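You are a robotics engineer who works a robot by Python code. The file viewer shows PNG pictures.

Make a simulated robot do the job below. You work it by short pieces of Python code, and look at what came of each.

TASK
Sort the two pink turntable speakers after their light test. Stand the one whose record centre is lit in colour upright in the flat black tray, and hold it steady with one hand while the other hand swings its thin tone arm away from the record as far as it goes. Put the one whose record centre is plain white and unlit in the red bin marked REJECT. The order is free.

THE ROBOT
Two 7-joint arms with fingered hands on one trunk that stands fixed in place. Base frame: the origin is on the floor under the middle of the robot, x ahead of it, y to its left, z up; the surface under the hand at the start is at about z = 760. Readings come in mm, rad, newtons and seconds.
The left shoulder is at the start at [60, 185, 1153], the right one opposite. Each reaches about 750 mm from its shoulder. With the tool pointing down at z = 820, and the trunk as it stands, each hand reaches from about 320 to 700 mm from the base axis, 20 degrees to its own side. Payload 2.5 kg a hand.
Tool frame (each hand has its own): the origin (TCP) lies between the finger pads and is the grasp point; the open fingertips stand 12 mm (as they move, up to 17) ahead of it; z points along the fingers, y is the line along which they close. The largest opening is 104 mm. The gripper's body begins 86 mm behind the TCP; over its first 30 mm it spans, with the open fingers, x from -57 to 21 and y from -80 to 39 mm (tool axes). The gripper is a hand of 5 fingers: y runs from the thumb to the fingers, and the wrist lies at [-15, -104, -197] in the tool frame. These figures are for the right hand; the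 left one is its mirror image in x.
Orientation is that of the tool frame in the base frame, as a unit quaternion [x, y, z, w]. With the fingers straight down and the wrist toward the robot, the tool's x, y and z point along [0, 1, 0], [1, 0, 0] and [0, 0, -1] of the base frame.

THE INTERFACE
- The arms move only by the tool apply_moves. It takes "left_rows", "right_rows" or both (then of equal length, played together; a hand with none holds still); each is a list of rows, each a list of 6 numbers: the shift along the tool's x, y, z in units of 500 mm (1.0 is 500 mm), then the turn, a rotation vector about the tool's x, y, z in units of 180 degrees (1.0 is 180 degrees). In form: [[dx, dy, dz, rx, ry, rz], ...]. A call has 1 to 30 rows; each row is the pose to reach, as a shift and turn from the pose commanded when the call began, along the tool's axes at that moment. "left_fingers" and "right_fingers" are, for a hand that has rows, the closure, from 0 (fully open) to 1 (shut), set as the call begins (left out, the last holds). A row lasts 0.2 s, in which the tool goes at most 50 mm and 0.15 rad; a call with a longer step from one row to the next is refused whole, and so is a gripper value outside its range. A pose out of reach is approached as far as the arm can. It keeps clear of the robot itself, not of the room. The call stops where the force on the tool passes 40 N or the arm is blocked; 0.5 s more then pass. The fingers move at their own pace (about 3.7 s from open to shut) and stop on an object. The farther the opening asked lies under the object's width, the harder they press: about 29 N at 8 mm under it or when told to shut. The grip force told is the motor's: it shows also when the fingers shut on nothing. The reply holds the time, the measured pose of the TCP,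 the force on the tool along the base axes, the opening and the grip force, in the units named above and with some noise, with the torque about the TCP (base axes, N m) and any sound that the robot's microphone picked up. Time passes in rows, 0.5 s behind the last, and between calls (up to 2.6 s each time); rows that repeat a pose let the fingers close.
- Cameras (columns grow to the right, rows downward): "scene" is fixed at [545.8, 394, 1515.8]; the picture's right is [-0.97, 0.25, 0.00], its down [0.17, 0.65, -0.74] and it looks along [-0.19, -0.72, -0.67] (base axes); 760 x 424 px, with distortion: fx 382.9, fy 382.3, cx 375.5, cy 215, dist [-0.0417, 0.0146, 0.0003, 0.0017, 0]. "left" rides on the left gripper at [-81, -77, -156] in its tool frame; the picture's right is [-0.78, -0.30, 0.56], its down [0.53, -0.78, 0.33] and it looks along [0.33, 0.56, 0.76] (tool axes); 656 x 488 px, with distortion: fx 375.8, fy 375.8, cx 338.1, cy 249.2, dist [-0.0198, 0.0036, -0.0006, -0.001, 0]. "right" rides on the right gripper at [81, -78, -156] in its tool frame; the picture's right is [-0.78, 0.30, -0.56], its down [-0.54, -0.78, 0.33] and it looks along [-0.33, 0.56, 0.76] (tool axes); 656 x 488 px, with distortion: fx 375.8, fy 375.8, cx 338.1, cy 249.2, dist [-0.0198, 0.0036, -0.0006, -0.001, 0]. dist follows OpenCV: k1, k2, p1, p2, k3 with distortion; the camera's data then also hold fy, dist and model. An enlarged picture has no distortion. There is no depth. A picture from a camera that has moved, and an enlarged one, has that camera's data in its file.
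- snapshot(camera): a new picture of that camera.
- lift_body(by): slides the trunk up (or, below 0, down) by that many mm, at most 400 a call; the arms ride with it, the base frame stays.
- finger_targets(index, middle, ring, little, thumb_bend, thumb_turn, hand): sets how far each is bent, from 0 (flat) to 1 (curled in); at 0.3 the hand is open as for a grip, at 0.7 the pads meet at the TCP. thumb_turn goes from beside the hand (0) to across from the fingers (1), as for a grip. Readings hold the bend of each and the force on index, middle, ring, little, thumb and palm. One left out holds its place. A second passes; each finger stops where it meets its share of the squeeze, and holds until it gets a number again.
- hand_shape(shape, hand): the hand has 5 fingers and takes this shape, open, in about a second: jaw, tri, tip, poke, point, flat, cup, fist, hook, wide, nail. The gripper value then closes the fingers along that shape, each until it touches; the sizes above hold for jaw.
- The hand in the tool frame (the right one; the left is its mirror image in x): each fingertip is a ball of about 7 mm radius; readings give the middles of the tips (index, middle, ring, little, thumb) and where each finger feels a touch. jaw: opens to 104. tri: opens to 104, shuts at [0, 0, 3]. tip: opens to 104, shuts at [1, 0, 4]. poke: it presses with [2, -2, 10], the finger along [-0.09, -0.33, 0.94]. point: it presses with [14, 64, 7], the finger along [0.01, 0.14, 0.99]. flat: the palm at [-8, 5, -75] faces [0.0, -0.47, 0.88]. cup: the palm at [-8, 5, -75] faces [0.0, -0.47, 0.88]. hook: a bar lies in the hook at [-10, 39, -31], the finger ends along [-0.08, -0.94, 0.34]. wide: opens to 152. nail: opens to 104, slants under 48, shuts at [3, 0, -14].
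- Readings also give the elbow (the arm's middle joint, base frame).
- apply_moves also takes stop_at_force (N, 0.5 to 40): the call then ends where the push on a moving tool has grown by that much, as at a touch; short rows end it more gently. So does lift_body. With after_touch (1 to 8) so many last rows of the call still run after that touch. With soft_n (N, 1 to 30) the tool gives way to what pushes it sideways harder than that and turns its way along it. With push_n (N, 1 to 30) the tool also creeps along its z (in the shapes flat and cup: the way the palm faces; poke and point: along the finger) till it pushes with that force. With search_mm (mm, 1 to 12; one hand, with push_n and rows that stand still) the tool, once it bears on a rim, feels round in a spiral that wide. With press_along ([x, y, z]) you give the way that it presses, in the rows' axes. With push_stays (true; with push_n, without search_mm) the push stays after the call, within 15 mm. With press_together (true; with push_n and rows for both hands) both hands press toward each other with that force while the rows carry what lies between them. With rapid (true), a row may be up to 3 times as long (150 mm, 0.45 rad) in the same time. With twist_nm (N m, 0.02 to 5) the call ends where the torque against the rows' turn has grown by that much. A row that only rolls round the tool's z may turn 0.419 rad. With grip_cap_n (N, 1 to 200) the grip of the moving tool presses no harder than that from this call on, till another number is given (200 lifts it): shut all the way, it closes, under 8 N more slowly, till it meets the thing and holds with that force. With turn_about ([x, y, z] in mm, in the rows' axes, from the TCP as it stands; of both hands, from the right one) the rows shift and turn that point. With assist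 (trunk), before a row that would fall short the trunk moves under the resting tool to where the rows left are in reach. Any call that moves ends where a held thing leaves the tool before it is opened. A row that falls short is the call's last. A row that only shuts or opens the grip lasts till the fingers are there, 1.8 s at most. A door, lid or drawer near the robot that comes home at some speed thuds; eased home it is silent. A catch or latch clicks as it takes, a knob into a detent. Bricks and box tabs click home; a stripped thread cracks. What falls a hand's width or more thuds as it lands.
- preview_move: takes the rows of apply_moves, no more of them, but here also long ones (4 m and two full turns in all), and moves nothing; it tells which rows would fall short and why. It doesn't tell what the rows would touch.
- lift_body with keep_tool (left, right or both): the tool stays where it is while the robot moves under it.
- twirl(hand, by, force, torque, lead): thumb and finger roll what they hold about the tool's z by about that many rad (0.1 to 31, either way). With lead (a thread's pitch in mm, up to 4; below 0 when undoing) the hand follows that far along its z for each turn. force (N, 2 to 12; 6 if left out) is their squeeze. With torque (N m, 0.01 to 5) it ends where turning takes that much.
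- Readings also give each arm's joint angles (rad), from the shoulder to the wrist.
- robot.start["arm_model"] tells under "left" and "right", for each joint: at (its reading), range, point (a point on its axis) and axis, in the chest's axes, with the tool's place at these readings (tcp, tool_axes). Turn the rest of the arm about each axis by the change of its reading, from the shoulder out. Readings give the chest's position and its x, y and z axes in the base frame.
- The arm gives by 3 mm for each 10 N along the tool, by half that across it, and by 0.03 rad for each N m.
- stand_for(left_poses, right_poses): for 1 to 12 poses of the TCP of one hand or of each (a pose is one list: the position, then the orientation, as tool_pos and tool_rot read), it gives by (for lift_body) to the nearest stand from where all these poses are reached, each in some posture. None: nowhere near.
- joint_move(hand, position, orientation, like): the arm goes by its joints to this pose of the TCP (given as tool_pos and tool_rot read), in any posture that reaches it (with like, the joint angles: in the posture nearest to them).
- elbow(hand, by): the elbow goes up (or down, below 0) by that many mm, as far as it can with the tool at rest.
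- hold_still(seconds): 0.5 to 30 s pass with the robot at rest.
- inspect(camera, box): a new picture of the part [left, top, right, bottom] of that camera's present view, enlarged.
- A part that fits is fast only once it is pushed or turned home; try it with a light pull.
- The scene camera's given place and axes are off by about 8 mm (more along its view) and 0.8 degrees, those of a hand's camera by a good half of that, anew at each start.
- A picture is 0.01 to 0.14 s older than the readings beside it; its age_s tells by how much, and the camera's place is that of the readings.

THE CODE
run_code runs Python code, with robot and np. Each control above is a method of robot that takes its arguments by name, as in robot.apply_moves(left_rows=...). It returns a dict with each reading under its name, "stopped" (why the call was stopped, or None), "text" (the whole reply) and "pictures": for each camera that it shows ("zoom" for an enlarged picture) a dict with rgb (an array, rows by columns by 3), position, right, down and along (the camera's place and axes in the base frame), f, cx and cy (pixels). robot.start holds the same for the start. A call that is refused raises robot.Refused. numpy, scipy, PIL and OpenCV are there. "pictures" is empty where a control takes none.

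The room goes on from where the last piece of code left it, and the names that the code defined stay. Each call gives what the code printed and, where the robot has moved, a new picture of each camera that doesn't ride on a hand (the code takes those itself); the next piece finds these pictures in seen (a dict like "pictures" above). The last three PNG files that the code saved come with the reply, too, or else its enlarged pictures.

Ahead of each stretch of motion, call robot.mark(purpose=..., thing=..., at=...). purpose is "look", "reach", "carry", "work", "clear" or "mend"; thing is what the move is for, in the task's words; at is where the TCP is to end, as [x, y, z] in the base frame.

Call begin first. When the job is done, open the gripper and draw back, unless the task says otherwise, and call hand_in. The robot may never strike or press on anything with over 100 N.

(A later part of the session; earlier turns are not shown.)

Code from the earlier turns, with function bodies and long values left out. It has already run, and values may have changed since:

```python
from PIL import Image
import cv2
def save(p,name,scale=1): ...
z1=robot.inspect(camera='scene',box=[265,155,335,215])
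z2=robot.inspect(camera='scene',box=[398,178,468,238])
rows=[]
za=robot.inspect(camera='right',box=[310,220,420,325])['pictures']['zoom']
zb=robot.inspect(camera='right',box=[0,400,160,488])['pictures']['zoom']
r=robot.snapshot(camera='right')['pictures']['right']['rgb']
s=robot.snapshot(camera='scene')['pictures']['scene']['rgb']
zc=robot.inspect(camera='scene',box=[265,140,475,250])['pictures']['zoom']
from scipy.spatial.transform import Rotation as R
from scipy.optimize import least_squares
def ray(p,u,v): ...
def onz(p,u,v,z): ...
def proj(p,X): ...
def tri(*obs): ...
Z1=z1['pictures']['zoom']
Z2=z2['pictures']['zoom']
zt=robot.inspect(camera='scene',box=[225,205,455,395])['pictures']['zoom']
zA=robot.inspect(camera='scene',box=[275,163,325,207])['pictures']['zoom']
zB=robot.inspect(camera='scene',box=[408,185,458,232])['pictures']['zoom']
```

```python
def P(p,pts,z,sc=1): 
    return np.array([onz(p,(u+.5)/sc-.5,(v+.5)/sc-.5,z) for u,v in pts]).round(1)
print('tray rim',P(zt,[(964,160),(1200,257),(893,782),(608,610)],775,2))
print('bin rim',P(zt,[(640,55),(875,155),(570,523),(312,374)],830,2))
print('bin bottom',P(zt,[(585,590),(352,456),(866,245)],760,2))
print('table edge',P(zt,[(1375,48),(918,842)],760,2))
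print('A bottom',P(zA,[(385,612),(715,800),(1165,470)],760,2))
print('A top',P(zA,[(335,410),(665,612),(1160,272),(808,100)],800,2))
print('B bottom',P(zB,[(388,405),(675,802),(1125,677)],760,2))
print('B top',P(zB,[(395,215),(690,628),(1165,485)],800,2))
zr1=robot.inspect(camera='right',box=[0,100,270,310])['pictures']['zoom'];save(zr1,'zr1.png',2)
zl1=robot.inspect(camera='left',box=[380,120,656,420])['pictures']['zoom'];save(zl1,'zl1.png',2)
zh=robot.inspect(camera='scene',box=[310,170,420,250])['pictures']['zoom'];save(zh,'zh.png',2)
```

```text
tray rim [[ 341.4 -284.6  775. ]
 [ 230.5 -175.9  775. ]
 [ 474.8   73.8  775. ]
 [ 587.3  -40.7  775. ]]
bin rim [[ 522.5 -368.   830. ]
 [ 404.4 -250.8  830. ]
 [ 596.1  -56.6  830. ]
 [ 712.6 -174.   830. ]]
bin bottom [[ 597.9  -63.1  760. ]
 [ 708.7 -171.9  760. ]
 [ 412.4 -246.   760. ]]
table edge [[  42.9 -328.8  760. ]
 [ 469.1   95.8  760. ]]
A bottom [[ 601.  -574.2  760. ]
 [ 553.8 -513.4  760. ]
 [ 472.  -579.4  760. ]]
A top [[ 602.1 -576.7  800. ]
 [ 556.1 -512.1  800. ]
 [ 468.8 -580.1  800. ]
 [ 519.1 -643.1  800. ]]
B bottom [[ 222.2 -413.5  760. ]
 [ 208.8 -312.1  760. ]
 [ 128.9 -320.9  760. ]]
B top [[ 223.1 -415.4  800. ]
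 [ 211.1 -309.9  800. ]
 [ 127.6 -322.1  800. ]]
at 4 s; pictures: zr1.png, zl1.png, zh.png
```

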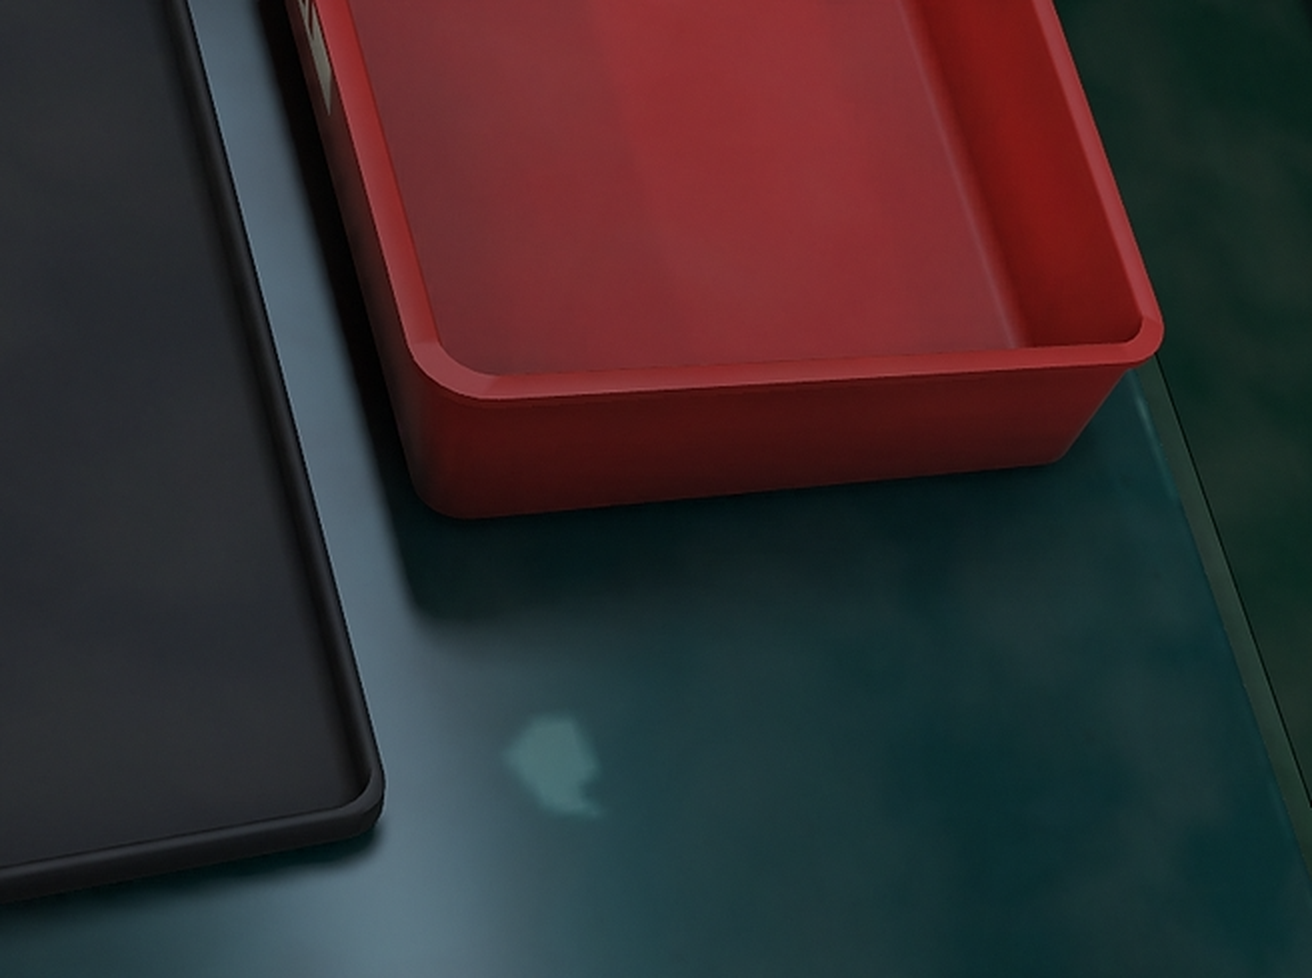

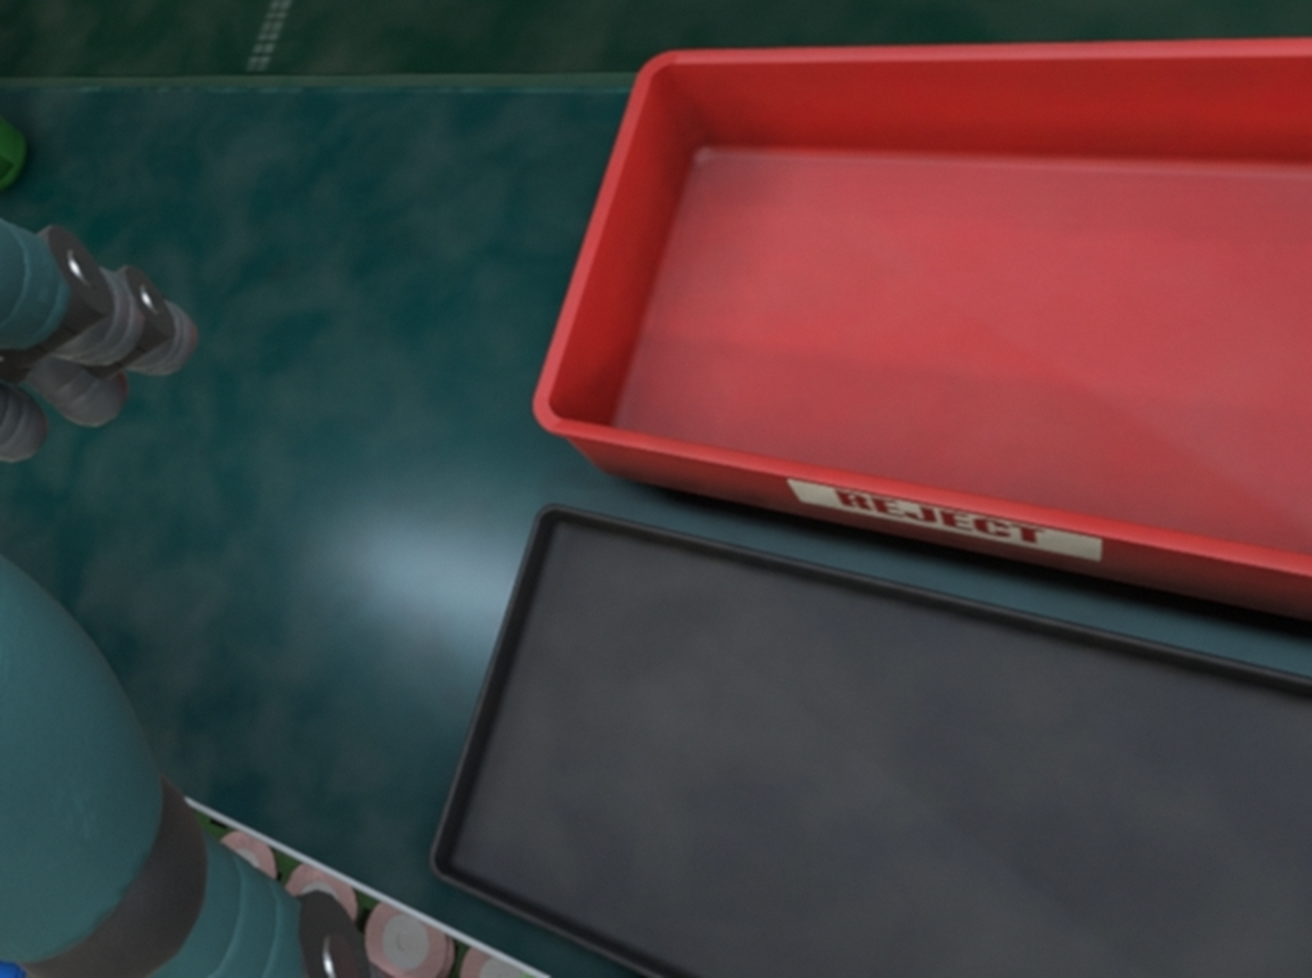

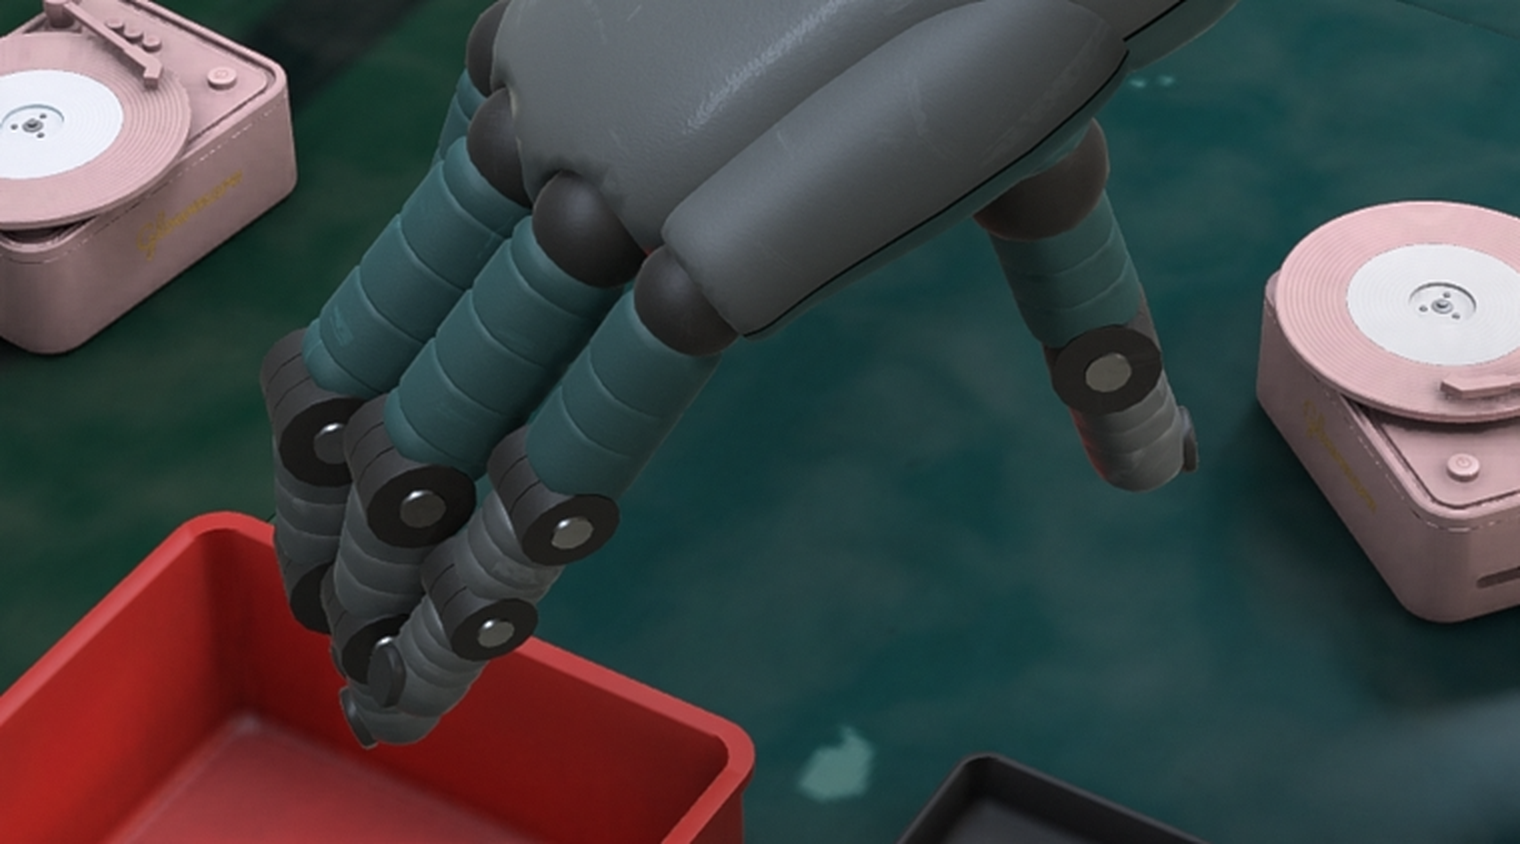

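```python
from scipy.spatial.transform import Slerp, RotationSpline
from scipy.interpolate import PchipInterpolator, CubicSpline
AM=robot.start['arm_model']
def fk(hand,q,chest=np.array([2.8,-2.8,1152.7]),full=False):
    m=AM[hand];Rm=np.eye(3);t=np.zeros(3);pts=[]
    for i in range(7):
        p=np.array(m['point'][i]);a=np.array(m['axis'][i]);a=a/np.linalg.norm(a)
        pts.append(Rm@p+t)
        Ri=R.from_rotvec(a*(q[i]-m['at'][i])).as_matrix()
        t=Rm@(p-Ri@p)+t;Rm=Rm@Ri
    C=np.array(robot.start['chest axes']).T
    pos=C@(Rm@np.array(m['tcp'])+t)+chest;rot=C@Rm@np.array(m['tool_axes']).T
    if full: return pos,rot,np.array(pts)@C.T+chest
    return pos,rot
def ik(hand,pos,rot,q0,dz=0,w=0.5):
    rg=np.array(AM[hand]['range']);ch=np.array([2.8,-2.8,1152.7+dz])
    q0=np.clip(q0,rg[:,0]+.021,rg[:,1]-.021)
    def f(q):
        p,r=fk(hand,q,ch)
        return np.r_[p-pos,200*R.from_matrix(r@rot.as_matrix().T).as_rotvec(),w*(q-q0)]
    s=least_squares(f,q0,bounds=(rg[:,0]+.02,rg[:,1]-.02))
    return s.x,np.linalg.norm(s.fun[:6])
def ori(yaw,pitch=0,lean=0):
    # yaw: direction of tool y (deg); pitch: fingers (z) tip toward +y tool; lean: z tips toward +x tool
    base=R.from_matrix(np.array([[0,1,0],[1,0,0],[0,0,-1]]).T)
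    return R.from_euler('z',yaw,degrees=True)*base*R.from_euler('y',lean,degrees=True)*R.from_euler('x',-pitch,degrees=True)
st=robot.start
qR=np.array(st['right_joint angles']);qL=np.array(st['left_joint angles'])
print(fk('right',qR,full=True));print(fk('left',qL))
def pose(p,r): return list(map(float,p))+list(map(float,r.as_quat()))
T={'B':([175,-372,780],ori(7)),'Bup':([175,-372,880],ori(7)),'A':([535,-590,780],ori(-52)),'Aup':([535,-590,880],ori(-52)),'bin':([545,-230,785],ori(45)),'bin2':([545,-230,785],ori(-45)),'tray':([420,-95,785],ori(-45)),'tray0':([420,-95,785],ori(0))}
for k,(p,r) in T.items():
    print(k,robot.stand_for(right_poses=[pose(p,r)])['text'])
    for dz in (0,-60,-120):
        q,e=ik('right',np.array(p,float),r,qR,dz);print('   ',dz,q,round(e,1),fk('right',q,np.array([2.8,-2.8,1152.7+dz]),True)[2][3])
```

```text
(array([ 288.685, -429.638, 1044.981]), array([[ 0.   ,  1.   ,  0.001],
       [ 1.   , -0.   , -0.001],
       [-0.001,  0.001, -1.   ]]), array([[  59.626, -125.09 , 1152.678],
       [  59.638, -185.29 , 1152.645],
       [  50.136, -254.89 , 1112.395],
       [  39.352, -426.786, 1031.981],
       [  87.996, -445.726, 1097.862],
       [ 184.105, -444.541, 1242.228],
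       [ 217.243, -444.534, 1198.305]]))
(array([ 435.518,  -44.755, 1105.491]), array([[-0.002,  1.   ,  0.   ],
       [ 1.   ,  0.002, -0.004],
       [-0.004,  0.   , -1.   ]]))
B by: 0.0
    0 [-0.701  0.066  1.03   2.186  1.121 -1.348 -0.867] 0.0 [-105.636 -220.241  941.083]
    -60 [-0.64   0.115  1.197  2.332  1.191 -1.577 -0.73 ] 0.0 [ -93.519 -234.706  874.94 ]
    -120 [-0.531  0.24   1.374  2.426  1.309 -1.83  -0.557] 0.0 [ -67.478 -268.461  808.552]
Bup by: 0.0
    0 [-0.572  0.188  1.316  2.401  1.264 -1.744 -0.62 ] 0.0 [ -77.746 -254.793  929.959]
    -60 [-0.451  0.374  1.475  2.453  1.419 -1.987 -0.406] 0.0 [ -44.943 -302.518  872.161]
    -120 [-0.555  0.625  1.631  2.436  1.665 -1.987 -0.153] 0.0 [ -50.673 -359.345  857.062]
A by: None
    0 [ 1.046  0.66  -0.142  0.153  0.205 -0.635  0.404] 17.1 [ 255.763 -348.461 1062.029]
    -60 [ 1.189  0.679 -0.05   0.155  0.087 -0.79   0.332] 3.9 [ 262.677 -354.065 1032.706]
    -120 [ 1.168  0.702  0.02   0.42   0.056 -1.053  0.305] 0.0 [ 256.925 -359.894  970.249]
Aup by: None
    0 [ 1.173  0.694  0.014  0.336  0.053 -0.972  0.31 ] 0.0 [ 258.67  -358.044 1090.641]
    -60 [-1.132  2.385  0.002  0.746  2.441 -0.55   0.59 ] 11.8 [ 245.776 -370.698 1157.925]
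    -120 [-1.132  2.419  0.019  0.517  2.585 -0.786  0.414] 2.2 [ 251.654 -363.572 1100.688]
bin by: -200.0
    0 [ 0.65   0.312  0.013  1.061  0.767 -1.352 -0.964] 0.0 [ 231.059 -268.326  960.248]
    -60 [ 0.701  0.358 -0.016  1.208  0.795 -1.496 -0.832] 0.0 [ 238.147 -279.62   912.274]
    -120 [ 0.797  0.391 -0.035  1.286  0.822 -1.631 -0.73 ] 0.0 [ 252.339 -287.505  872.281]
bin2 by: -100.0
    0 [ 0.537  0.118 -0.229  1.344 -0.304 -1.468  0.94 ] 0.0 [ 213.895 -212.57   931.837]
    -60 [ 0.618  0.16  -0.259  1.472 -0.241 -1.659  0.896] 0.0 [ 230.315 -223.232  885.941]
    -120 [ 0.736  0.195 -0.286  1.543 -0.182 -1.829  0.861] 0.0 [ 252.454 -231.955  848.41 ]
tray by: 0.0
    0 [ 0.239 -0.011 -0.585  1.796 -0.527 -1.82   1.187] 0.0 [ 139.72  -171.076  894.423]
    -60 [ 1.096  0.442 -1.466  1.919  0.586 -1.987  2.099] 0.0 [ 285.277 -282.654  979.025]
    -120 [ 1.391  0.455 -1.572  1.99   0.888 -1.987  2.214] 0.0 [ 306.916 -285.992  987.705]
tray0 by: 0.0
    0 [ 0.077  0.103 -0.371  2.005 -0.116 -1.439  0.383] 0.0 [  98.864 -205.686  885.552]
    -60 [ 0.224  0.157 -0.418  2.135 -0.037 -1.687  0.439] 0.0 [ 136.87  -219.406  835.42 ]
    -120 [ 0.418  0.187 -0.445  2.212  0.07  -1.925  0.5  ] 0.0 [ 184.584 -226.807  796.087]
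at 4 s; pictures: scene
```

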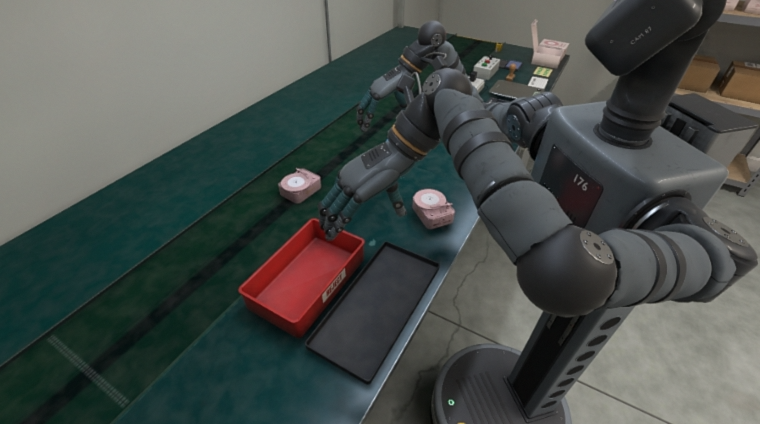

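```python
cmd={'left':(np.array(st['left_tool_pos']),ori(0)),'right':(np.array(st['right_tool_pos']),ori(0))}
def rel(hand,poses,base=None):
    p0,r0=base or cmd[hand]
    return [list(map(float,np.r_[r0.inv().apply(np.array(p)-p0)/500,(r0.inv()*r).as_rotvec()/np.pi])) for p,r in poses]
for pitch in (0,10,20,30):
    p,r=[535,-590,780],ori(-52,pitch)
    print(pitch,r.as_matrix()[:,2],robot.stand_for(right_poses=[pose(p,r)])['text'],'|',robot.preview_move(right_rows=rel('right',[(p,r)]))['text'])
    for dz in (0,-60,-120):
        q,e=ik('right',np.array(p,float),r,np.array([1,.6,0,.5,0,-.7,.3]),dz);print('   ',dz,q,round(e,1))
for k in ('B','bin','bin2','tray','tray0'):
    print(k,robot.preview_move(right_rows=rel('right',[T[k]]))['text'])
zrh=robot.inspect(camera='scene',box=[345,60,435,140])['pictures']['zoom'];save(zrh,'zrh.png',2)
zr2=robot.inspect(camera='right',box=[230,380,370,488])['pictures']['zoom'];save(zr2,'zr2.png',1)
zl2=robot.inspect(camera='left',box=[300,370,440,480])['pictures']['zoom'];save(zl2,'zl2.png',1)
```

```text
0 [ 0.  0. -1.] by: None | right hand would fall short: row 1 (row 1: the arm is stretched; short by 21.0 mm and 0.052 rad; the last pose is in reach with the trunk moved by -100.0 mm; with assist the robot looks for a place from which the rows are in reach)
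right fingertips at the last pose, as now bent (base frame): [[574.0, -631.0, 777.0], [561.0, -642.0, 776.0], [548.0, -653.0, 780.0], [535.0, -660.0, 799.0], [497.0, -543.0, 778.0]]
    0 [ 1.045  0.65  -0.011  0.152  0.088 -0.636  0.387] 17.1
    -60 [ 1.19   0.676 -0.     0.152  0.04  -0.789  0.326] 3.9
    -120 [ 1.169  0.697  0.045  0.419  0.034 -1.052  0.298] 0.0
10 [ 0.107 -0.137 -0.985] by: -200.0 | every row is in reach
right fingertips at the last pose, as now bent (base frame): [[574.0, -631.0, 788.0], [561.0, -642.0, 787.0], [547.0, -652.0, 791.0], [532.0, -657.0, 809.0], [498.0, -544.0, 768.0]]
    0 [ 0.916  0.624  0.034  0.295 -0.047 -0.565  0.533] 0.0
    -60 [ 0.787  0.653  0.124  0.715  0.01  -0.884  0.466] 0.0
    -120 [ 0.828  0.685  0.137  0.87   0.031 -1.075  0.414] 0.0
20 [ 0.211 -0.27  -0.94 ] by: -200.0 | every row is in reach
right fingertips at the last pose, as now bent (base frame): [[572.0, -629.0, 797.0], [560.0, -641.0, 797.0], [546.0, -650.0, 801.0], [529.0, -653.0, 818.0], [500.0, -546.0, 758.0]]
    0 [ 0.643  0.57   0.161  0.646 -0.267 -0.551  0.739] 0.0
    -60 [ 0.596  0.598  0.209  0.928 -0.144 -0.787  0.594] 0.0
    -120 [ 0.635  0.636  0.22   1.081 -0.081 -0.972  0.509] 0.0
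30 [ 0.308 -0.394 -0.866] by: -200.0 | every row is in reach
right fingertips at the last pose, as now bent (base frame): [[570.0, -626.0, 807.0], [558.0, -638.0, 806.0], [543.0, -647.0, 810.0], [524.0, -647.0, 825.0], [503.0, -550.0, 749.0]]
    0 [ 0.541  0.484  0.292  0.725 -0.683 -0.414  1.023] 0.0
    -60 [ 0.491  0.496  0.331  1.02  -0.397 -0.622  0.708] 0.0
    -120 [ 0.51   0.547  0.315  1.194 -0.264 -0.813  0.587] 0.0
B every row is in reach
right fingertips at the last pose, as now bent (base frame): [[230.0, -358.0, 777.0], [233.0, -375.0, 776.0], [235.0, -392.0, 780.0], [235.0, -407.0, 799.0], [115.0, -378.0, 778.0]]
bin every row is in reach
right fingertips at the last pose, as now bent (base frame): [[580.0, -184.0, 782.0], [593.0, -195.0, 781.0], [605.0, -207.0, 785.0], [614.0, -219.0, 804.0], [502.0, -271.0, 783.0]]
bin2 every row is in reach
right fingertips at the last pose, as now bent (base frame): [[589.0, -266.0, 782.0], [577.0, -279.0, 781.0], [565.0, -291.0, 785.0], [553.0, -300.0, 804.0], [502.0, -187.0, 783.0]]
tray every row is in reach
right fingertips at the last pose, as now bent (base frame): [[464.0, -131.0, 782.0], [452.0, -144.0, 781.0], [440.0, -156.0, 785.0], [428.0, -165.0, 804.0], [377.0, -52.0, 783.0]]
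tray0 every row is in reach
right fingertips at the last pose, as now bent (base frame): [[476.0, -88.0, 782.0], [477.0, -105.0, 781.0], [477.0, -122.0, 785.0], [475.0, -137.0, 804.0], [359.0, -94.0, 783.0]]
at 4 s; pictures: scene, zrh.png, zr2.png, zl2.png
```

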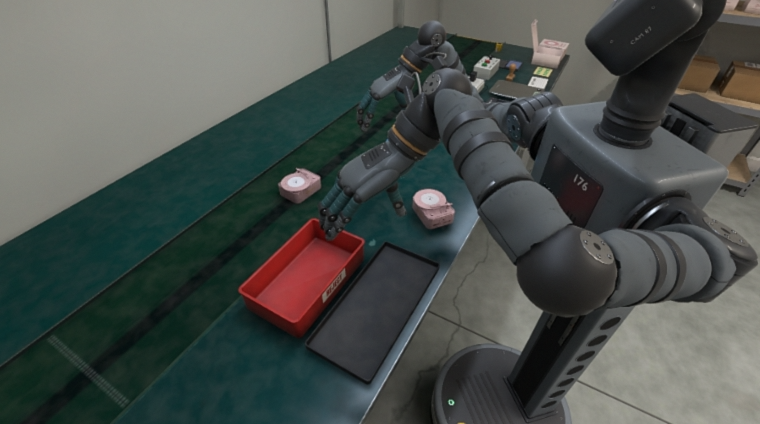

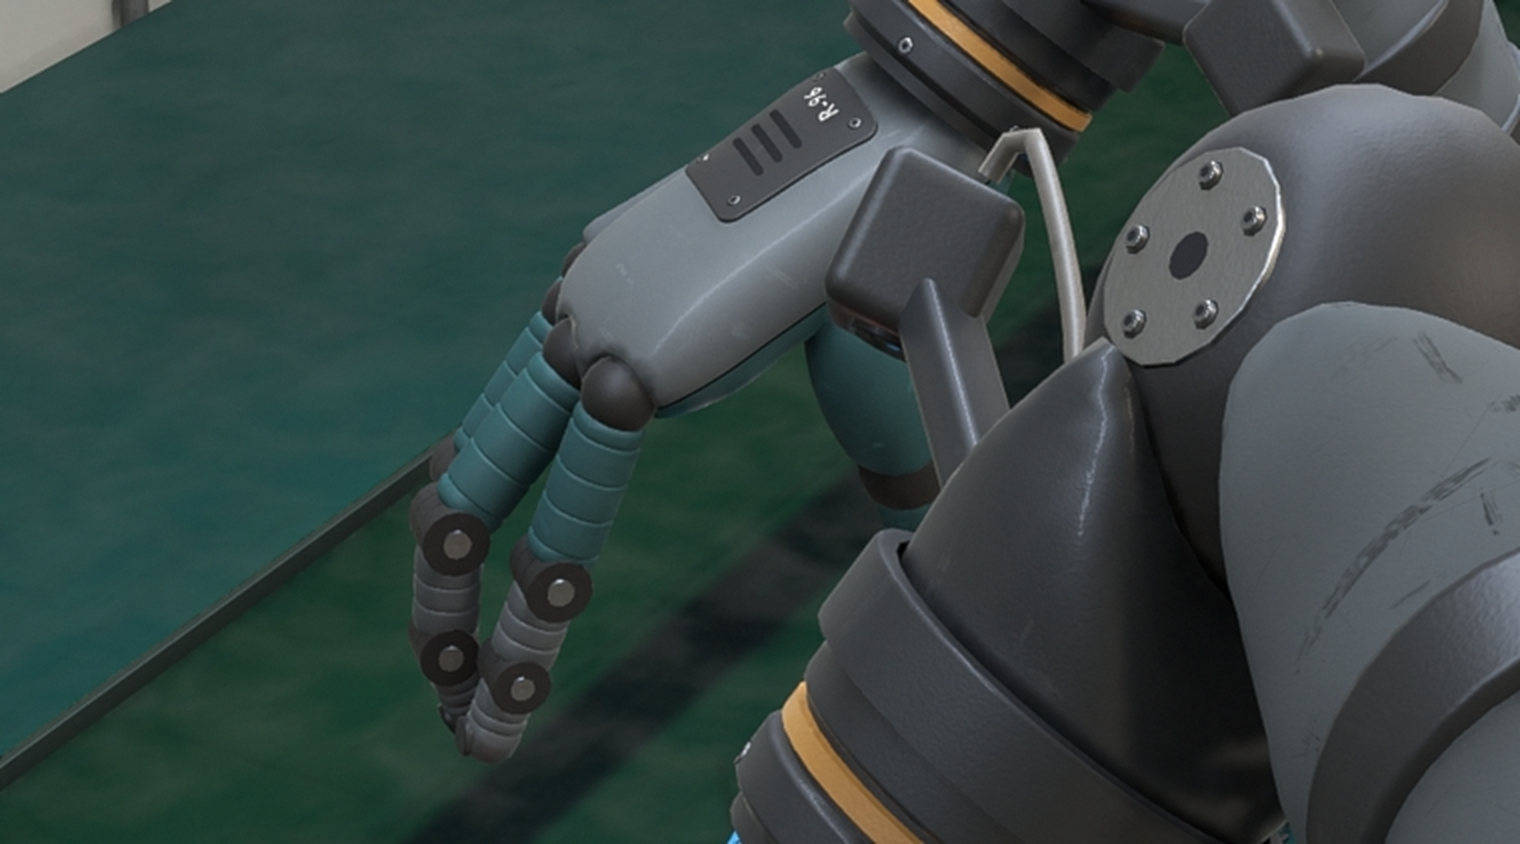

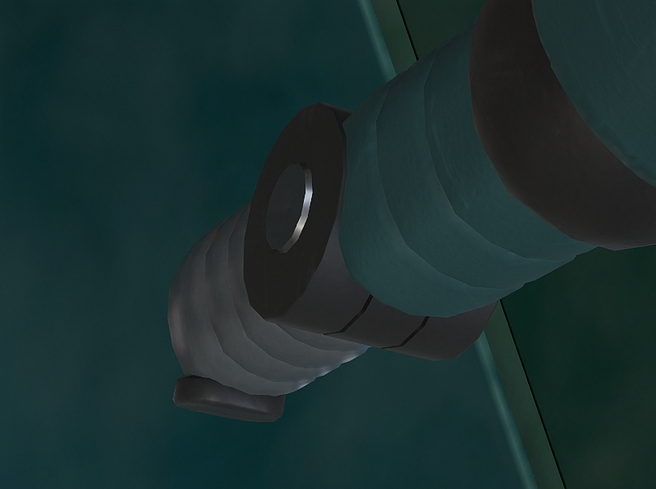

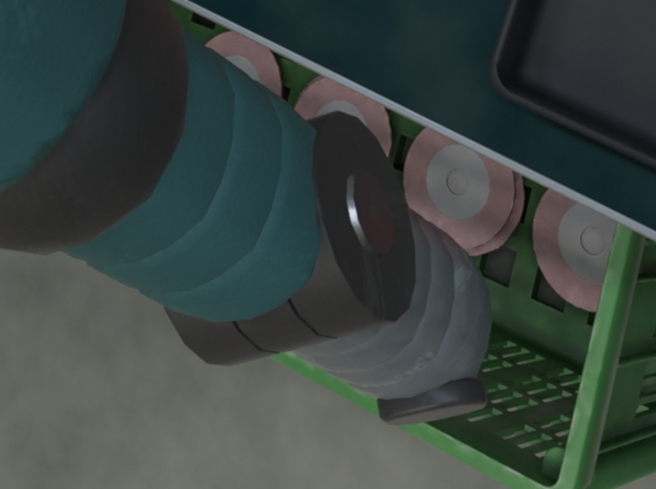

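```python
OBS=[]  # cam, pic, name, u, v, sigma(px of that picture)
def add(cam,pic,d,sc=1,sig=1.5):
    for n,(u,v) in d.items(): OBS.append((cam,pic,n,(u+.5)/sc-.5,(v+.5)/sc-.5,sig))
add('scene',zA,{'A.spin':(682,359),'A.pow':(1025,272),'A.piv':(729,127),'A.b1':(898,211),'A.b2':(865,196),'A.b3':(832,180)},2)
add('scene',zB,{'B.spin':(705,246),'B.pow':(741,518),'B.piv':(1036,342),'B.b1':(905,476),'B.b2':(950,465),'B.b3':(993,454)},2)
add('right',za,{'A.spin':(349,177),'A.pow':(336,360),'A.piv':(478,295),'A.b1':(404,346),'A.b2':(421,343),'A.b3':(438,339)},1)
add('right',zb,{'B.pow':(46,296),'B.spin':(311,489)},1,3)
add('scene',zh,{'stain':(837,770),'stainTip':(845,728)},2,3)
add('right',zr1,{'stain':(555,762),'stainTip':(603,813)},2,3)
add('scene',zt,{'trayC1':(965,163),'trayC2':(1196,260),'trayC3':(890,778),'trayC4':(614,608),'binC1':(643,64),'binC2':(866,158),'binC3':(568,511),'binC4':(323,373),'lab1':(686,390),'lab2':(691,429),'lab3':(789,309),'lab4':(787,276)},2,1.5)
add('right',zr1,{'trayC1':(368,800),'binC1':(1146,343),'binC2':(452,374)},2,3)
add('left',zl1,{'trayC3':(438,868),'trayC4':(546,511),'binC3':(547,420),'binC4':(657,63),'lab1':(787,479),'lab2':(803,502),'lab3':(1101,561),'lab4':(1101,540)},2,2)
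add('scene',zh,{'Lthumb':(1138,448)},2,4)
add('scene',zrh,{'Rindex':(492,735)},2,4)
def tips(r,h): return np.array(r[h+'_tool_pos'])+R.from_quat(r[h+'_tool_rot']).apply(r[h+'_fingertips'])
FIX={'Lthumb':tips(st,'left')[4],'Rindex':tips(st,'right')[0]}
ZC={'stain':(760,2),'stainTip':(760,2)}
MODEL0={'spin':[-15,0,48],'pow':[38,-24,43],'piv':[28,30,53],'b1':[38,3,43],'b2':[38,10,43],'b3':[38,17,43]}
POSE0={'A':[535,-590,758,-142],'B':[175,-370,760,96]}
POSEZ={'B':(760,2),'A':(760,8)}
def corr(pic,c):
    Rm=np.stack([pic['right'],pic['down'],pic['along']],1)
    R2=Rm@R.from_rotvec(c[3:]).as_matrix()
    q=dict(pic);q['position']=pic['position']+Rm@c[:3];q['right'],q['down'],q['along']=R2.T
    return q
def s2w(ps,X): return R.from_euler('z',ps[3],degrees=True).apply(X)+ps[:3]
EXTRA=[]
def ba(verbose=True):
    global CAM,PT,MODEL,POSE
    names=sorted({o[2] for o in OBS if '.' not in o[2] and o[2] not in FIX})
    x0=[];idx={}
    def reg(k,v): idx[k]=slice(len(x0),len(x0)+len(v));x0.extend(v)
    for c in ('scene','left','right'): reg('c'+c,[0]*6)
    for n in names:
        ob=[(o[1],o[3],o[4]) for o in OBS if o[2]==n]
        reg('p'+n,tri(*ob)[0] if len(ob)>1 else onz(*ob[0],775))
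    for n,v in MODEL0.items(): reg('m'+n,v)
    for n,v in POSE0.items(): reg('s'+n,v)
    views=sorted({(o[0],)+tuple(np.round(o[1]['position'],1)) for o in OBS if o[0]!='scene'})
    for vv in views: reg(vv,[0]*6)
    x0=np.array(x0,float)
    def X(x,n):
        if n in FIX: return FIX[n]
        if '.' in n:
            s,m=n.split('.');return s2w(x[idx['s'+s]],x[idx['m'+m]])
        return x[idx['p'+n]]
    def f(x):
        r=[];cache={}
        for cam,pic,n,u,v,sg in OBS:
            if id(pic) not in cache:
                c=x[idx['c'+cam]]
                if cam!='scene': c=c+x[idx[(cam,)+tuple(np.round(pic['position'],1))]]
                cache[id(pic)]=corr(pic,c)
            r.extend((proj(cache[id(pic)],X(x,n))[0]-[u,v])/sg)
        r.extend(x[idx['cscene']]/[5,5,8,.008,.008,.008])
        for c in ('left','right'): r.extend(x[idx['c'+c]]/[2.7,2.7,4,.0045,.0045,.0045])
        for vv in views: r.extend(x[idx[vv]]/[.5,.5,.5,.0015,.0015,.0015])
        for n,(z,s) in ZC.items(): r.append((X(x,n)[2]-z)/s)
        for n,(z,s) in POSEZ.items(): r.append((x[idx['s'+n]][2]-z)/s)
        for g in (['trayC1','trayC2','trayC3','trayC4'],['binC1','binC2','binC3','binC4'],['stain','stainTip']):
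            zz=np.array([X(x,n)[2] for n in g]);r.extend((zz-zz.mean())/.5)
        r.append((x[idx['sB']][2]-X(x,'stain')[2])/.5)
        r.extend((x[idx['mspin']]-MODEL0['spin'])/[.1,.1,SPZ])
        r.append((x[idx['mb1']][0]-x[idx['mb3']][0])/.2)
        for e in EXTRA: r.extend(e(x,idx,X))
        r.extend((x-x0)*1e-3)
        return np.array(r)
    s=least_squares(f,x0,x_scale='jac',loss='soft_l1',f_scale=2);x=s.x
    sd=np.sqrt(np.diag(np.linalg.inv(s.jac.T@s.jac)))
    CAM={c:x[idx['c'+c]] for c in ('scene','left','right')};PT={n:x[idx['p'+n]] for n in names}
    MODEL={n:x[idx['m'+n]] for n in MODEL0};POSE={n:x[idx['s'+n]] for n in POSE0}
    if verbose:
        print('cost',s.cost,len(s.fun))
        for k in idx:
            if isinstance(k,str) and (verbose>1 or k[0]!='p'): print(k,x[idx[k]].round(4),'+-',sd[idx[k]].round(3))
        for i,o in enumerate(OBS):
            if np.abs(s.fun[2*i:2*i+2]).max()>2: print('res',o[0],o[2],s.fun[2*i:2*i+2])
SPZ=2
ba(2)
```

```text
cost 8.304166385390738 245
cscene [ 5.637 -1.892  7.943  0.005  0.006 -0.004] +- [2.877 2.726 5.138 0.004 0.004 0.004]
cleft [-1.363  1.318  0.116 -0.002 -0.002  0.002] +- [2.392 2.101 3.059 0.004 0.004 0.004]
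cright [ 3.021 -1.123  1.334  0.001  0.004  0.004] +- [2.315 2.156 1.993 0.004 0.004 0.004]
pbinC1 [ 506.17  -366.096  829.028] +- [2.429 2.708 2.042]
pbinC2 [ 396.152 -256.81   829.13 ] +- [2.    2.415 2.019]
pbinC3 [582.192 -70.168 829.035] +- [2.281 2.534 2.062]
pbinC4 [ 693.197 -180.18   829.063] +- [2.758 2.776 2.072]
plab1 [ 518.238 -130.288  820.655] +- [2.137 2.67  3.497]
plab2 [ 518.924 -130.331  787.916] +- [2.206 2.761 3.776]
plab3 [ 455.084 -193.893  789.436] +- [2.022 3.037 4.308]
plab4 [ 454.922 -193.609  817.559] +- [1.956 2.967 4.064]
pstain [ 358.825 -309.433  759.998] +- [2.103 2.514 1.14 ]
pstainTip [ 353.343 -324.084  759.944] +- [2.102 2.527 1.201]
ptrayC1 [ 327.5   -287.414  777.438] +- [2.071 2.491 2.44 ]
ptrayC2 [ 219.881 -180.647  777.426] +- [2.85  3.362 2.506]
ptrayC3 [462.105  64.832 777.319] +- [2.195 2.825 2.488]
ptrayC4 [570.509 -45.265 777.52 ] +- [2.431 2.737 2.488]
mspin [-15.     -0.     48.387] +- [0.1   0.1   1.408]
mpow [ 40.842 -21.766  42.965] +- [0.858 1.899 1.522]
mpiv [30.512 34.559 53.764] +- [1.214 1.579 1.546]
mb1 [40.696  7.19  42.688] +- [0.661 1.91  1.544]
mb2 [40.769 15.071 42.382] +- [0.723 1.884 1.55 ]
mb3 [40.696 22.784 42.318] +- [0.717 1.85  1.558]
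sA [ 520.277 -592.484  751.757 -141.376] +- [2.299 3.105 2.647 1.839]
sB [ 164.023 -380.452  760.048   96.786] +- [2.056 2.415 1.167 1.921]
at 4 s; pictures: none, as the robot has not moved
```

```python
def w2s(ps,X): return R.from_euler('z',-ps[3],degrees=True).apply(np.array(X)-ps[:3])
def L(cam,pic,s,pts,w,sc=2):
    q=corr(pic,CAM[cam]);return w2s(POSE[s],np.array([onz(q,(u+.5)/sc-.5,(v+.5)/sc-.5,POSE[s][2]+w) for u,v in pts])).round(1)
print('A bottom left side',L('scene',zA,'A',[(420,637),(660,767)],0),'front',L('scene',zA,'A',[(780,760),(1140,497)],0))
print('A top left',L('scene',zA,'A',[(370,445),(620,583)],40),'front',L('scene',zA,'A',[(750,577),(1120,305)],40),'right',L('scene',zA,'A',[(860,122),(1115,247)],40),'back',L('scene',zA,'A',[(645,196),(770,118)],40))
print('B bottom front',L('scene',zB,'B',[(400,428),(635,760)],0),'right',L('scene',zB,'B',[(750,783),(1080,692)],0))
print('B top front',L('scene',zB,'B',[(560,455),(650,575)],40),'right',L('scene',zB,'B',[(780,607),(1100,516)],40),'back',L('scene',zB,'B',[(1000,275),(1135,440)],40))
for s,pic,pts in (('A',zA,[(395,385),(690,196),(970,338),(660,540),(480,502),(900,455)]),('B',zB,[(422,232),(680,73),(991,275),(730,437),(500,360),(900,130)])):
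    q=L('scene',pic,s,pts,48);print(np.linalg.norm(q[:,:2]-[-15,0],axis=1))
print('arm A',L('scene',zA,'A',[(688,102),(729,127),(858,222),(900,255),(898,279)],53.3))
print('arm B',L('scene',zB,'B',[(1108,338),(1036,342),(820,376),(735,385),(710,375)],53.3))
```

```text
A bottom left side [[-52.9  31.3   0. ]
 [-52.5 -24.    0. ]] front [[-39.6 -38.1   0. ]
 [ 46.  -37.4   0. ]]
A top left [[-54.2  32.5  40. ]
 [-54.8 -25.1  40. ]] front [[-41.4 -40.2  40. ]
 [ 46.3 -37.5  40. ]] right [[ 57.8  33.2  40. ]
 [ 57.7 -25.8  40. ]] back [[20.6 46.7 40. ]
 [49.4 46.2 40. ]]
B bottom front [[-41.1 -37.8   0. ]
 [ 44.8 -37.8  -0. ]] right [[ 56.  -23.2  -0. ]
 [ 56.4  36.2   0. ]]
B top front [[ 14.3 -39.7  40. ]
 [ 44.5 -39.3  40. ]] right [[ 58.3 -24.   40. ]
 [ 57.5  32.8  40. ]] back [[ 0.1 47.2 40. ]
 [43.7 47.1 40. ]]
[45.679 45.826 45.892 46.208 45.209 45.136]
[45.349 45.723 46.079 46.37  45.105 47.155]
arm A [[ 31.9  45.6  53.3]
 [ 30.9  35.   53.3]
 [ 24.6  -1.1  53.3]
 [ 22.2 -12.9  53.3]
 [ 17.3 -17.3  53.3]]
arm B [[ 33.3  46.   53.3]
 [ 30.1  34.9  53.3]
 [ 25.2  -1.   53.3]
 [ 22.3 -14.5  53.3]
 [ 18.8 -17.   53.3]]
at 4 s; pictures: none, as the robot has not moved
```

```python
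def intool(cam,pic,r,h):
    q=corr(pic,CAM[cam]);Rt=R.from_quat(r[h+'_tool_rot']).inv();M=np.array([-1,1,1]) if h=='left' else np.ones(3)
    q=dict(q);q['position']=Rt.apply(q['position']-r[h+'_tool_pos'])*M
    for k in('right','down','along'): q[k]=Rt.apply(q[k])*M
    return q
sL=intool('scene',zh,st,'left');sR=intool('scene',zrh,st,'right');cR=intool('right',zr2,st,'right');cL=intool('left',zl1,st,'left')
print('thumb tip',tri((sL,1138/2,448/2),(cR,245,310)))
print('thumb IP',tri((sL,1098/2,345/2),(cR,365,240)))
print('thumb MCP',tri((sL,1042/2,175/2),(cR,620,95)))
print('index tip',tri((sR,492/2,735/2),(cL,160/2,337/2)))
print('index DIPcap',tri((sR,522/2,689/2),(cL,150/2,300/2)))
print('index PIPcap',tri((sR,560/2,593/2),(cL,78/2,267/2)))
def onx(p,u,v,x):
    o,d=ray(p,u,v);return o+d*(x-o[0])/d[0]
print('middle DIP,PIP caps',onx(sR,450/2,658/2,-2),onx(sR,457/2,543/2,0))
print('ring DIP,PIP caps',onx(sL,385/2,650/2,-36),onx(sL,422/2,508/2,-37))
print('little DIP,PIP caps',onx(sL,495/2,632/2,-51),onx(sL,571/2,532/2,-53))
print('index MCP',onx(sR,617/2,392/2,12),'ring MCP',onx(sL,590/2,228/2,-28))
for p in (sL,sR): print(p['f']*2, np.linalg.norm(p['position']))
```

```text
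thumb tip (array([ -0.133, -58.996,   2.608]), [0.1, 0.1])
thumb IP (array([  1.471, -52.344, -18.162]), [0.3, 0.3])
thumb MCP (array([  2.761, -42.061, -51.421]), [0.4, 0.4])
index tip (array([ 7.706, 58.771,  1.59 ]), [0.5, 0.5])
index DIPcap (array([ 15.569,  53.277, -13.892]), [0.5, 0.5])
index PIPcap (array([ 17.763,  44.713, -38.218]), [0.6, 0.6])
middle DIP,PIP caps [ -2.     65.986 -13.779] [  0.     64.123 -43.563]
ring DIP,PIP caps [-36.     62.229 -17.763] [-37.     55.443 -43.713]
little DIP,PIP caps [-51.     48.845 -32.21 ] [-53.     38.136 -49.78 ]
index MCP [ 12.     29.756 -81.372] ring MCP [-28.     29.192 -79.416]
4021.0 604.3645721656864
3979.0 975.753161918774
at 4 s; pictures: none, as the robot has not moved
```

```python
def path(hand,wps,n=None,vmax=42,wmax=0.13,start=None):
    p0,r0=start or cmd[hand]
    Ps=np.array([p0]+[np.array(p,float) for p,_ in wps]);Rs=R.concatenate([r0]+[r for _,r in wps])
    d=[max(np.linalg.norm(Ps[i+1]-Ps[i])/vmax,(Rs[i].inv()*Rs[i+1]).magnitude()/wmax,1e-3) for i in range(len(wps))]
    t=np.r_[0,np.cumsum(d)];fp=PchipInterpolator(t,Ps);fr=Slerp(t,Rs)
    tt=np.linspace(0,t[-1],400);tt[-1]=t[-1];pp=fp(tt);rr=fr(tt)
    ds=np.maximum(np.linalg.norm(np.diff(pp,axis=0),axis=1)/vmax,(rr[:-1].inv()*rr[1:]).magnitude()/wmax)+1e-9
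    s=np.r_[0,np.cumsum(ds)]
    if n is None: n=int(np.ceil(s[-1]))+3
    k=np.arange(n);w=np.minimum(1,np.minimum((k+1)/3.5,(n-k)/4.5));c=np.cumsum(w)/w.sum()*s[-1]
    ti=np.clip(np.interp(c,s,tt),0,t[-1])
    return [(fp(x),fr(x)) for x in ti]
def brief(r,hands=('left','right')):
    print('t',r['time'],'stopped',r['stopped'],'chest',r.get('chest position'),[ (k,r[k]) for k in r if 'sound' in k or 'heard' in k])
    for h in hands:
        print(' ',h,r[h+'_tool_pos'],'rot err',np.degrees((R.from_quat(r[h+'_tool_rot'])*cmd[h][1].inv()).as_rotvec()).round(1),'F',r[h+'_ft_force'],'T',r[h+'_ft_torque'],'gap',r[h+'_finger_gap'],'grip',r[h+'_finger_force'],r[h+'_finger forces'],'q',r[h+'_joint angles'],'elbow',r[h+'_elbow'])
def go(left=None,right=None,preview=False,**kw):
    global last
    a={}
    if left is not None: a['left_rows']=rel('left',left)
    if right is not None: a['right_rows']=rel('right',right)
    if preview:
        t=robot.preview_move(**a)['text'];print(t);return t
    r=robot.apply_moves(**a,**kw);last=r
    for h,ps in (('left',left),('right',right)):
        if ps is None: continue
        if r['stopped'] or any(k in kw for k in('push_n','soft_n')): cmd[h]=(np.array(r[h+'_tool_pos']),R.from_quat(r[h+'_tool_rot']))
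        else: cmd[h]=(np.array(ps[-1][0],float),ps[-1][1])
    brief(r,[h for h,ps in (('left',left),('right',right)) if ps is not None]);return r
gB=s2w(POSE['B'],[10,4,32]);oB=ori(POSE['B'][3]-90)
print(gB)
pa=path('right',[(gB+[12,-5,130],oB),(gB+[0,0,60],oB)])
print(len(pa));t=go(right=pa,preview=True)
if 'every row' in t:
    robot.mark(purpose='reach',thing='pink turntable speaker with the plain white centre',at=list(map(float,gB)))
    r=go(right=pa,right_fingers=0);print(r['text'])
    h1=robot.snapshot(camera='right')['pictures']['right'];save(h1,'h1.png',2)
```

```text
[ 158.869 -370.995  792.048]
10
every row is in reach
right fingertips at the last pose, as now bent (base frame): [[214.0, -357.0, 849.0], [217.0, -374.0, 848.0], [219.0, -391.0, 852.0], [219.0, -406.0, 871.0], [99.0, -377.0, 850.0]]
t 6.4 stopped None chest [2.8, -1.1, 1151.8] []
  right [159.8, -370.1, 852.1] rot err [-0.   0.3 -0.1] F [0.0, 0.3, -0.5] T [-0.02, 0.0, -0.02] gap 103.8 grip 0.0 [0.0, 0.1, 0.0, 0.0, 0.0, 0.0] q [-0.761, 0.119, 1.243, 2.372, 1.288, -1.525, -0.707] elbow [-119.4, -234.2, 958.0]
time: 6.4
left_tool_pos: [438.1, -46.5, 1104.8]
left_tool_rot: [0.707, 0.707, 0.0, -0.001]
left_ft_force: [-0.4, -0.1, -0.3]
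left_ft_torque: [0.02, 0.01, 0.03]
left_finger_gap: 103.8
left_finger_force: 0.0
left_shape: jaw
left_bend: [0.3, 0.3, 0.3, 0.3, 0.3, 0.97]
left_finger forces: [0.1, 0.1, 0.0, 0.0, 0.0, 0.1]
left_fingertips: [[-6.0, 57.5, 2.9], [11.1, 59.5, 3.8], [27.9, 60.1, 0.3], [42.9, 56.6, -18.6], [0.6, -58.7, 1.8]]
left_joint angles: [1.902, 0.194, -1.377, 1.691, 1.278, -1.733, 1.445]
left_elbow: [310.4, 217.3, 1239.6]
right_tool_pos: [159.8, -370.1, 852.1]
right_tool_rot: [0.665, 0.747, -0.002, -0.002]
right_ft_force: [0.0, 0.3, -0.5]
right_ft_torque: [-0.02, 0.0, -0.02]
right_finger_gap: 103.8
right_finger_force: 0.0
right_shape: jaw
right_bend: [0.3, 0.3, 0.3, 0.3, 0.3, 0.97]
right_finger forces: [0.0, 0.1, 0.0, 0.0, 0.0, 0.0]
right_fingertips: [[5.8, 58.2, 3.0], [-11.0, 59.2, 4.4], [-28.2, 59.0, -0.4], [-42.5, 57.2, -19.0], [0.0, -59.1, 1.4]]
right_joint angles: [-0.761, 0.119, 1.243, 2.372, 1.288, -1.525, -0.707]
right_elbow: [-119.4, -234.2, 958.0]
right joints allow a turn about the tool's z of: [0.349, -3.665]
trunk travel left (down, up): [-708.0, 142.0]
chest position: [2.8, -1.1, 1151.8]
chest axes: [[1.0, 0.0, -0.0018], [0.0, 1.0, 0.0014], [0.0018, -0.0014, 1.0]]
at 6 s; pictures: scene, h1.png
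```

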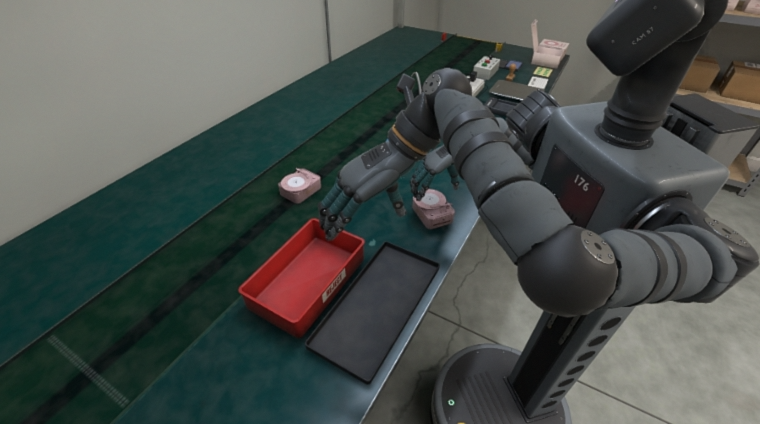

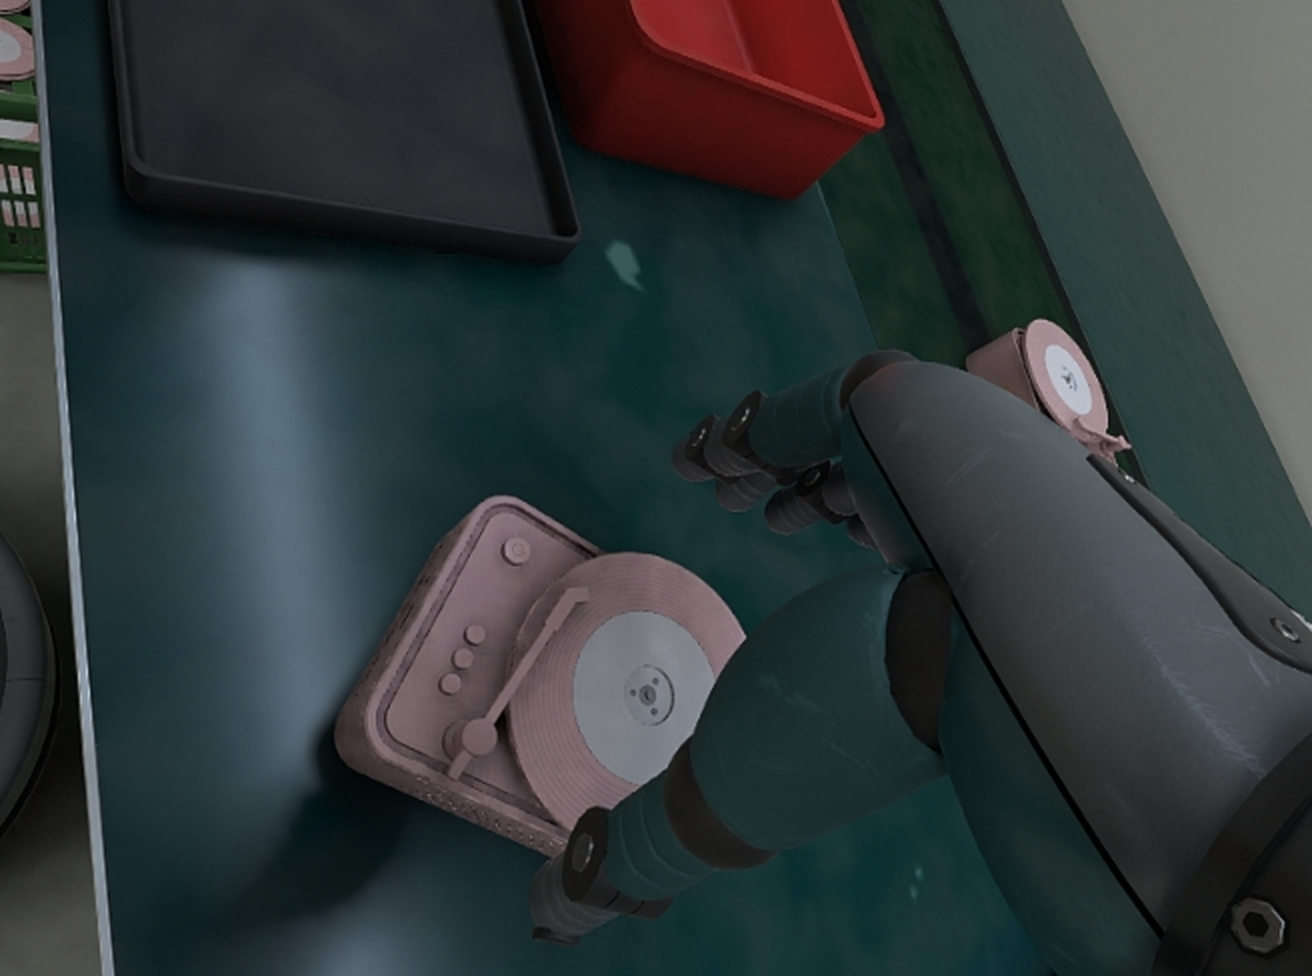

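```python
r1=r
h1a=robot.inspect(camera='right',box=[160,240,400,430])['pictures']['zoom'];save(h1a,'h1a.png',2)
h1b=robot.inspect(camera='right',box=[475,150,585,240])['pictures']['zoom'];save(h1b,'h1b.png',1)
s1=robot.inspect(camera='scene',box=[395,150,475,232])['pictures']['zoom'];save(s1,'s1.png',2)
```

```text
at 6 s; pictures: h1a.png, h1b.png, s1.png
```

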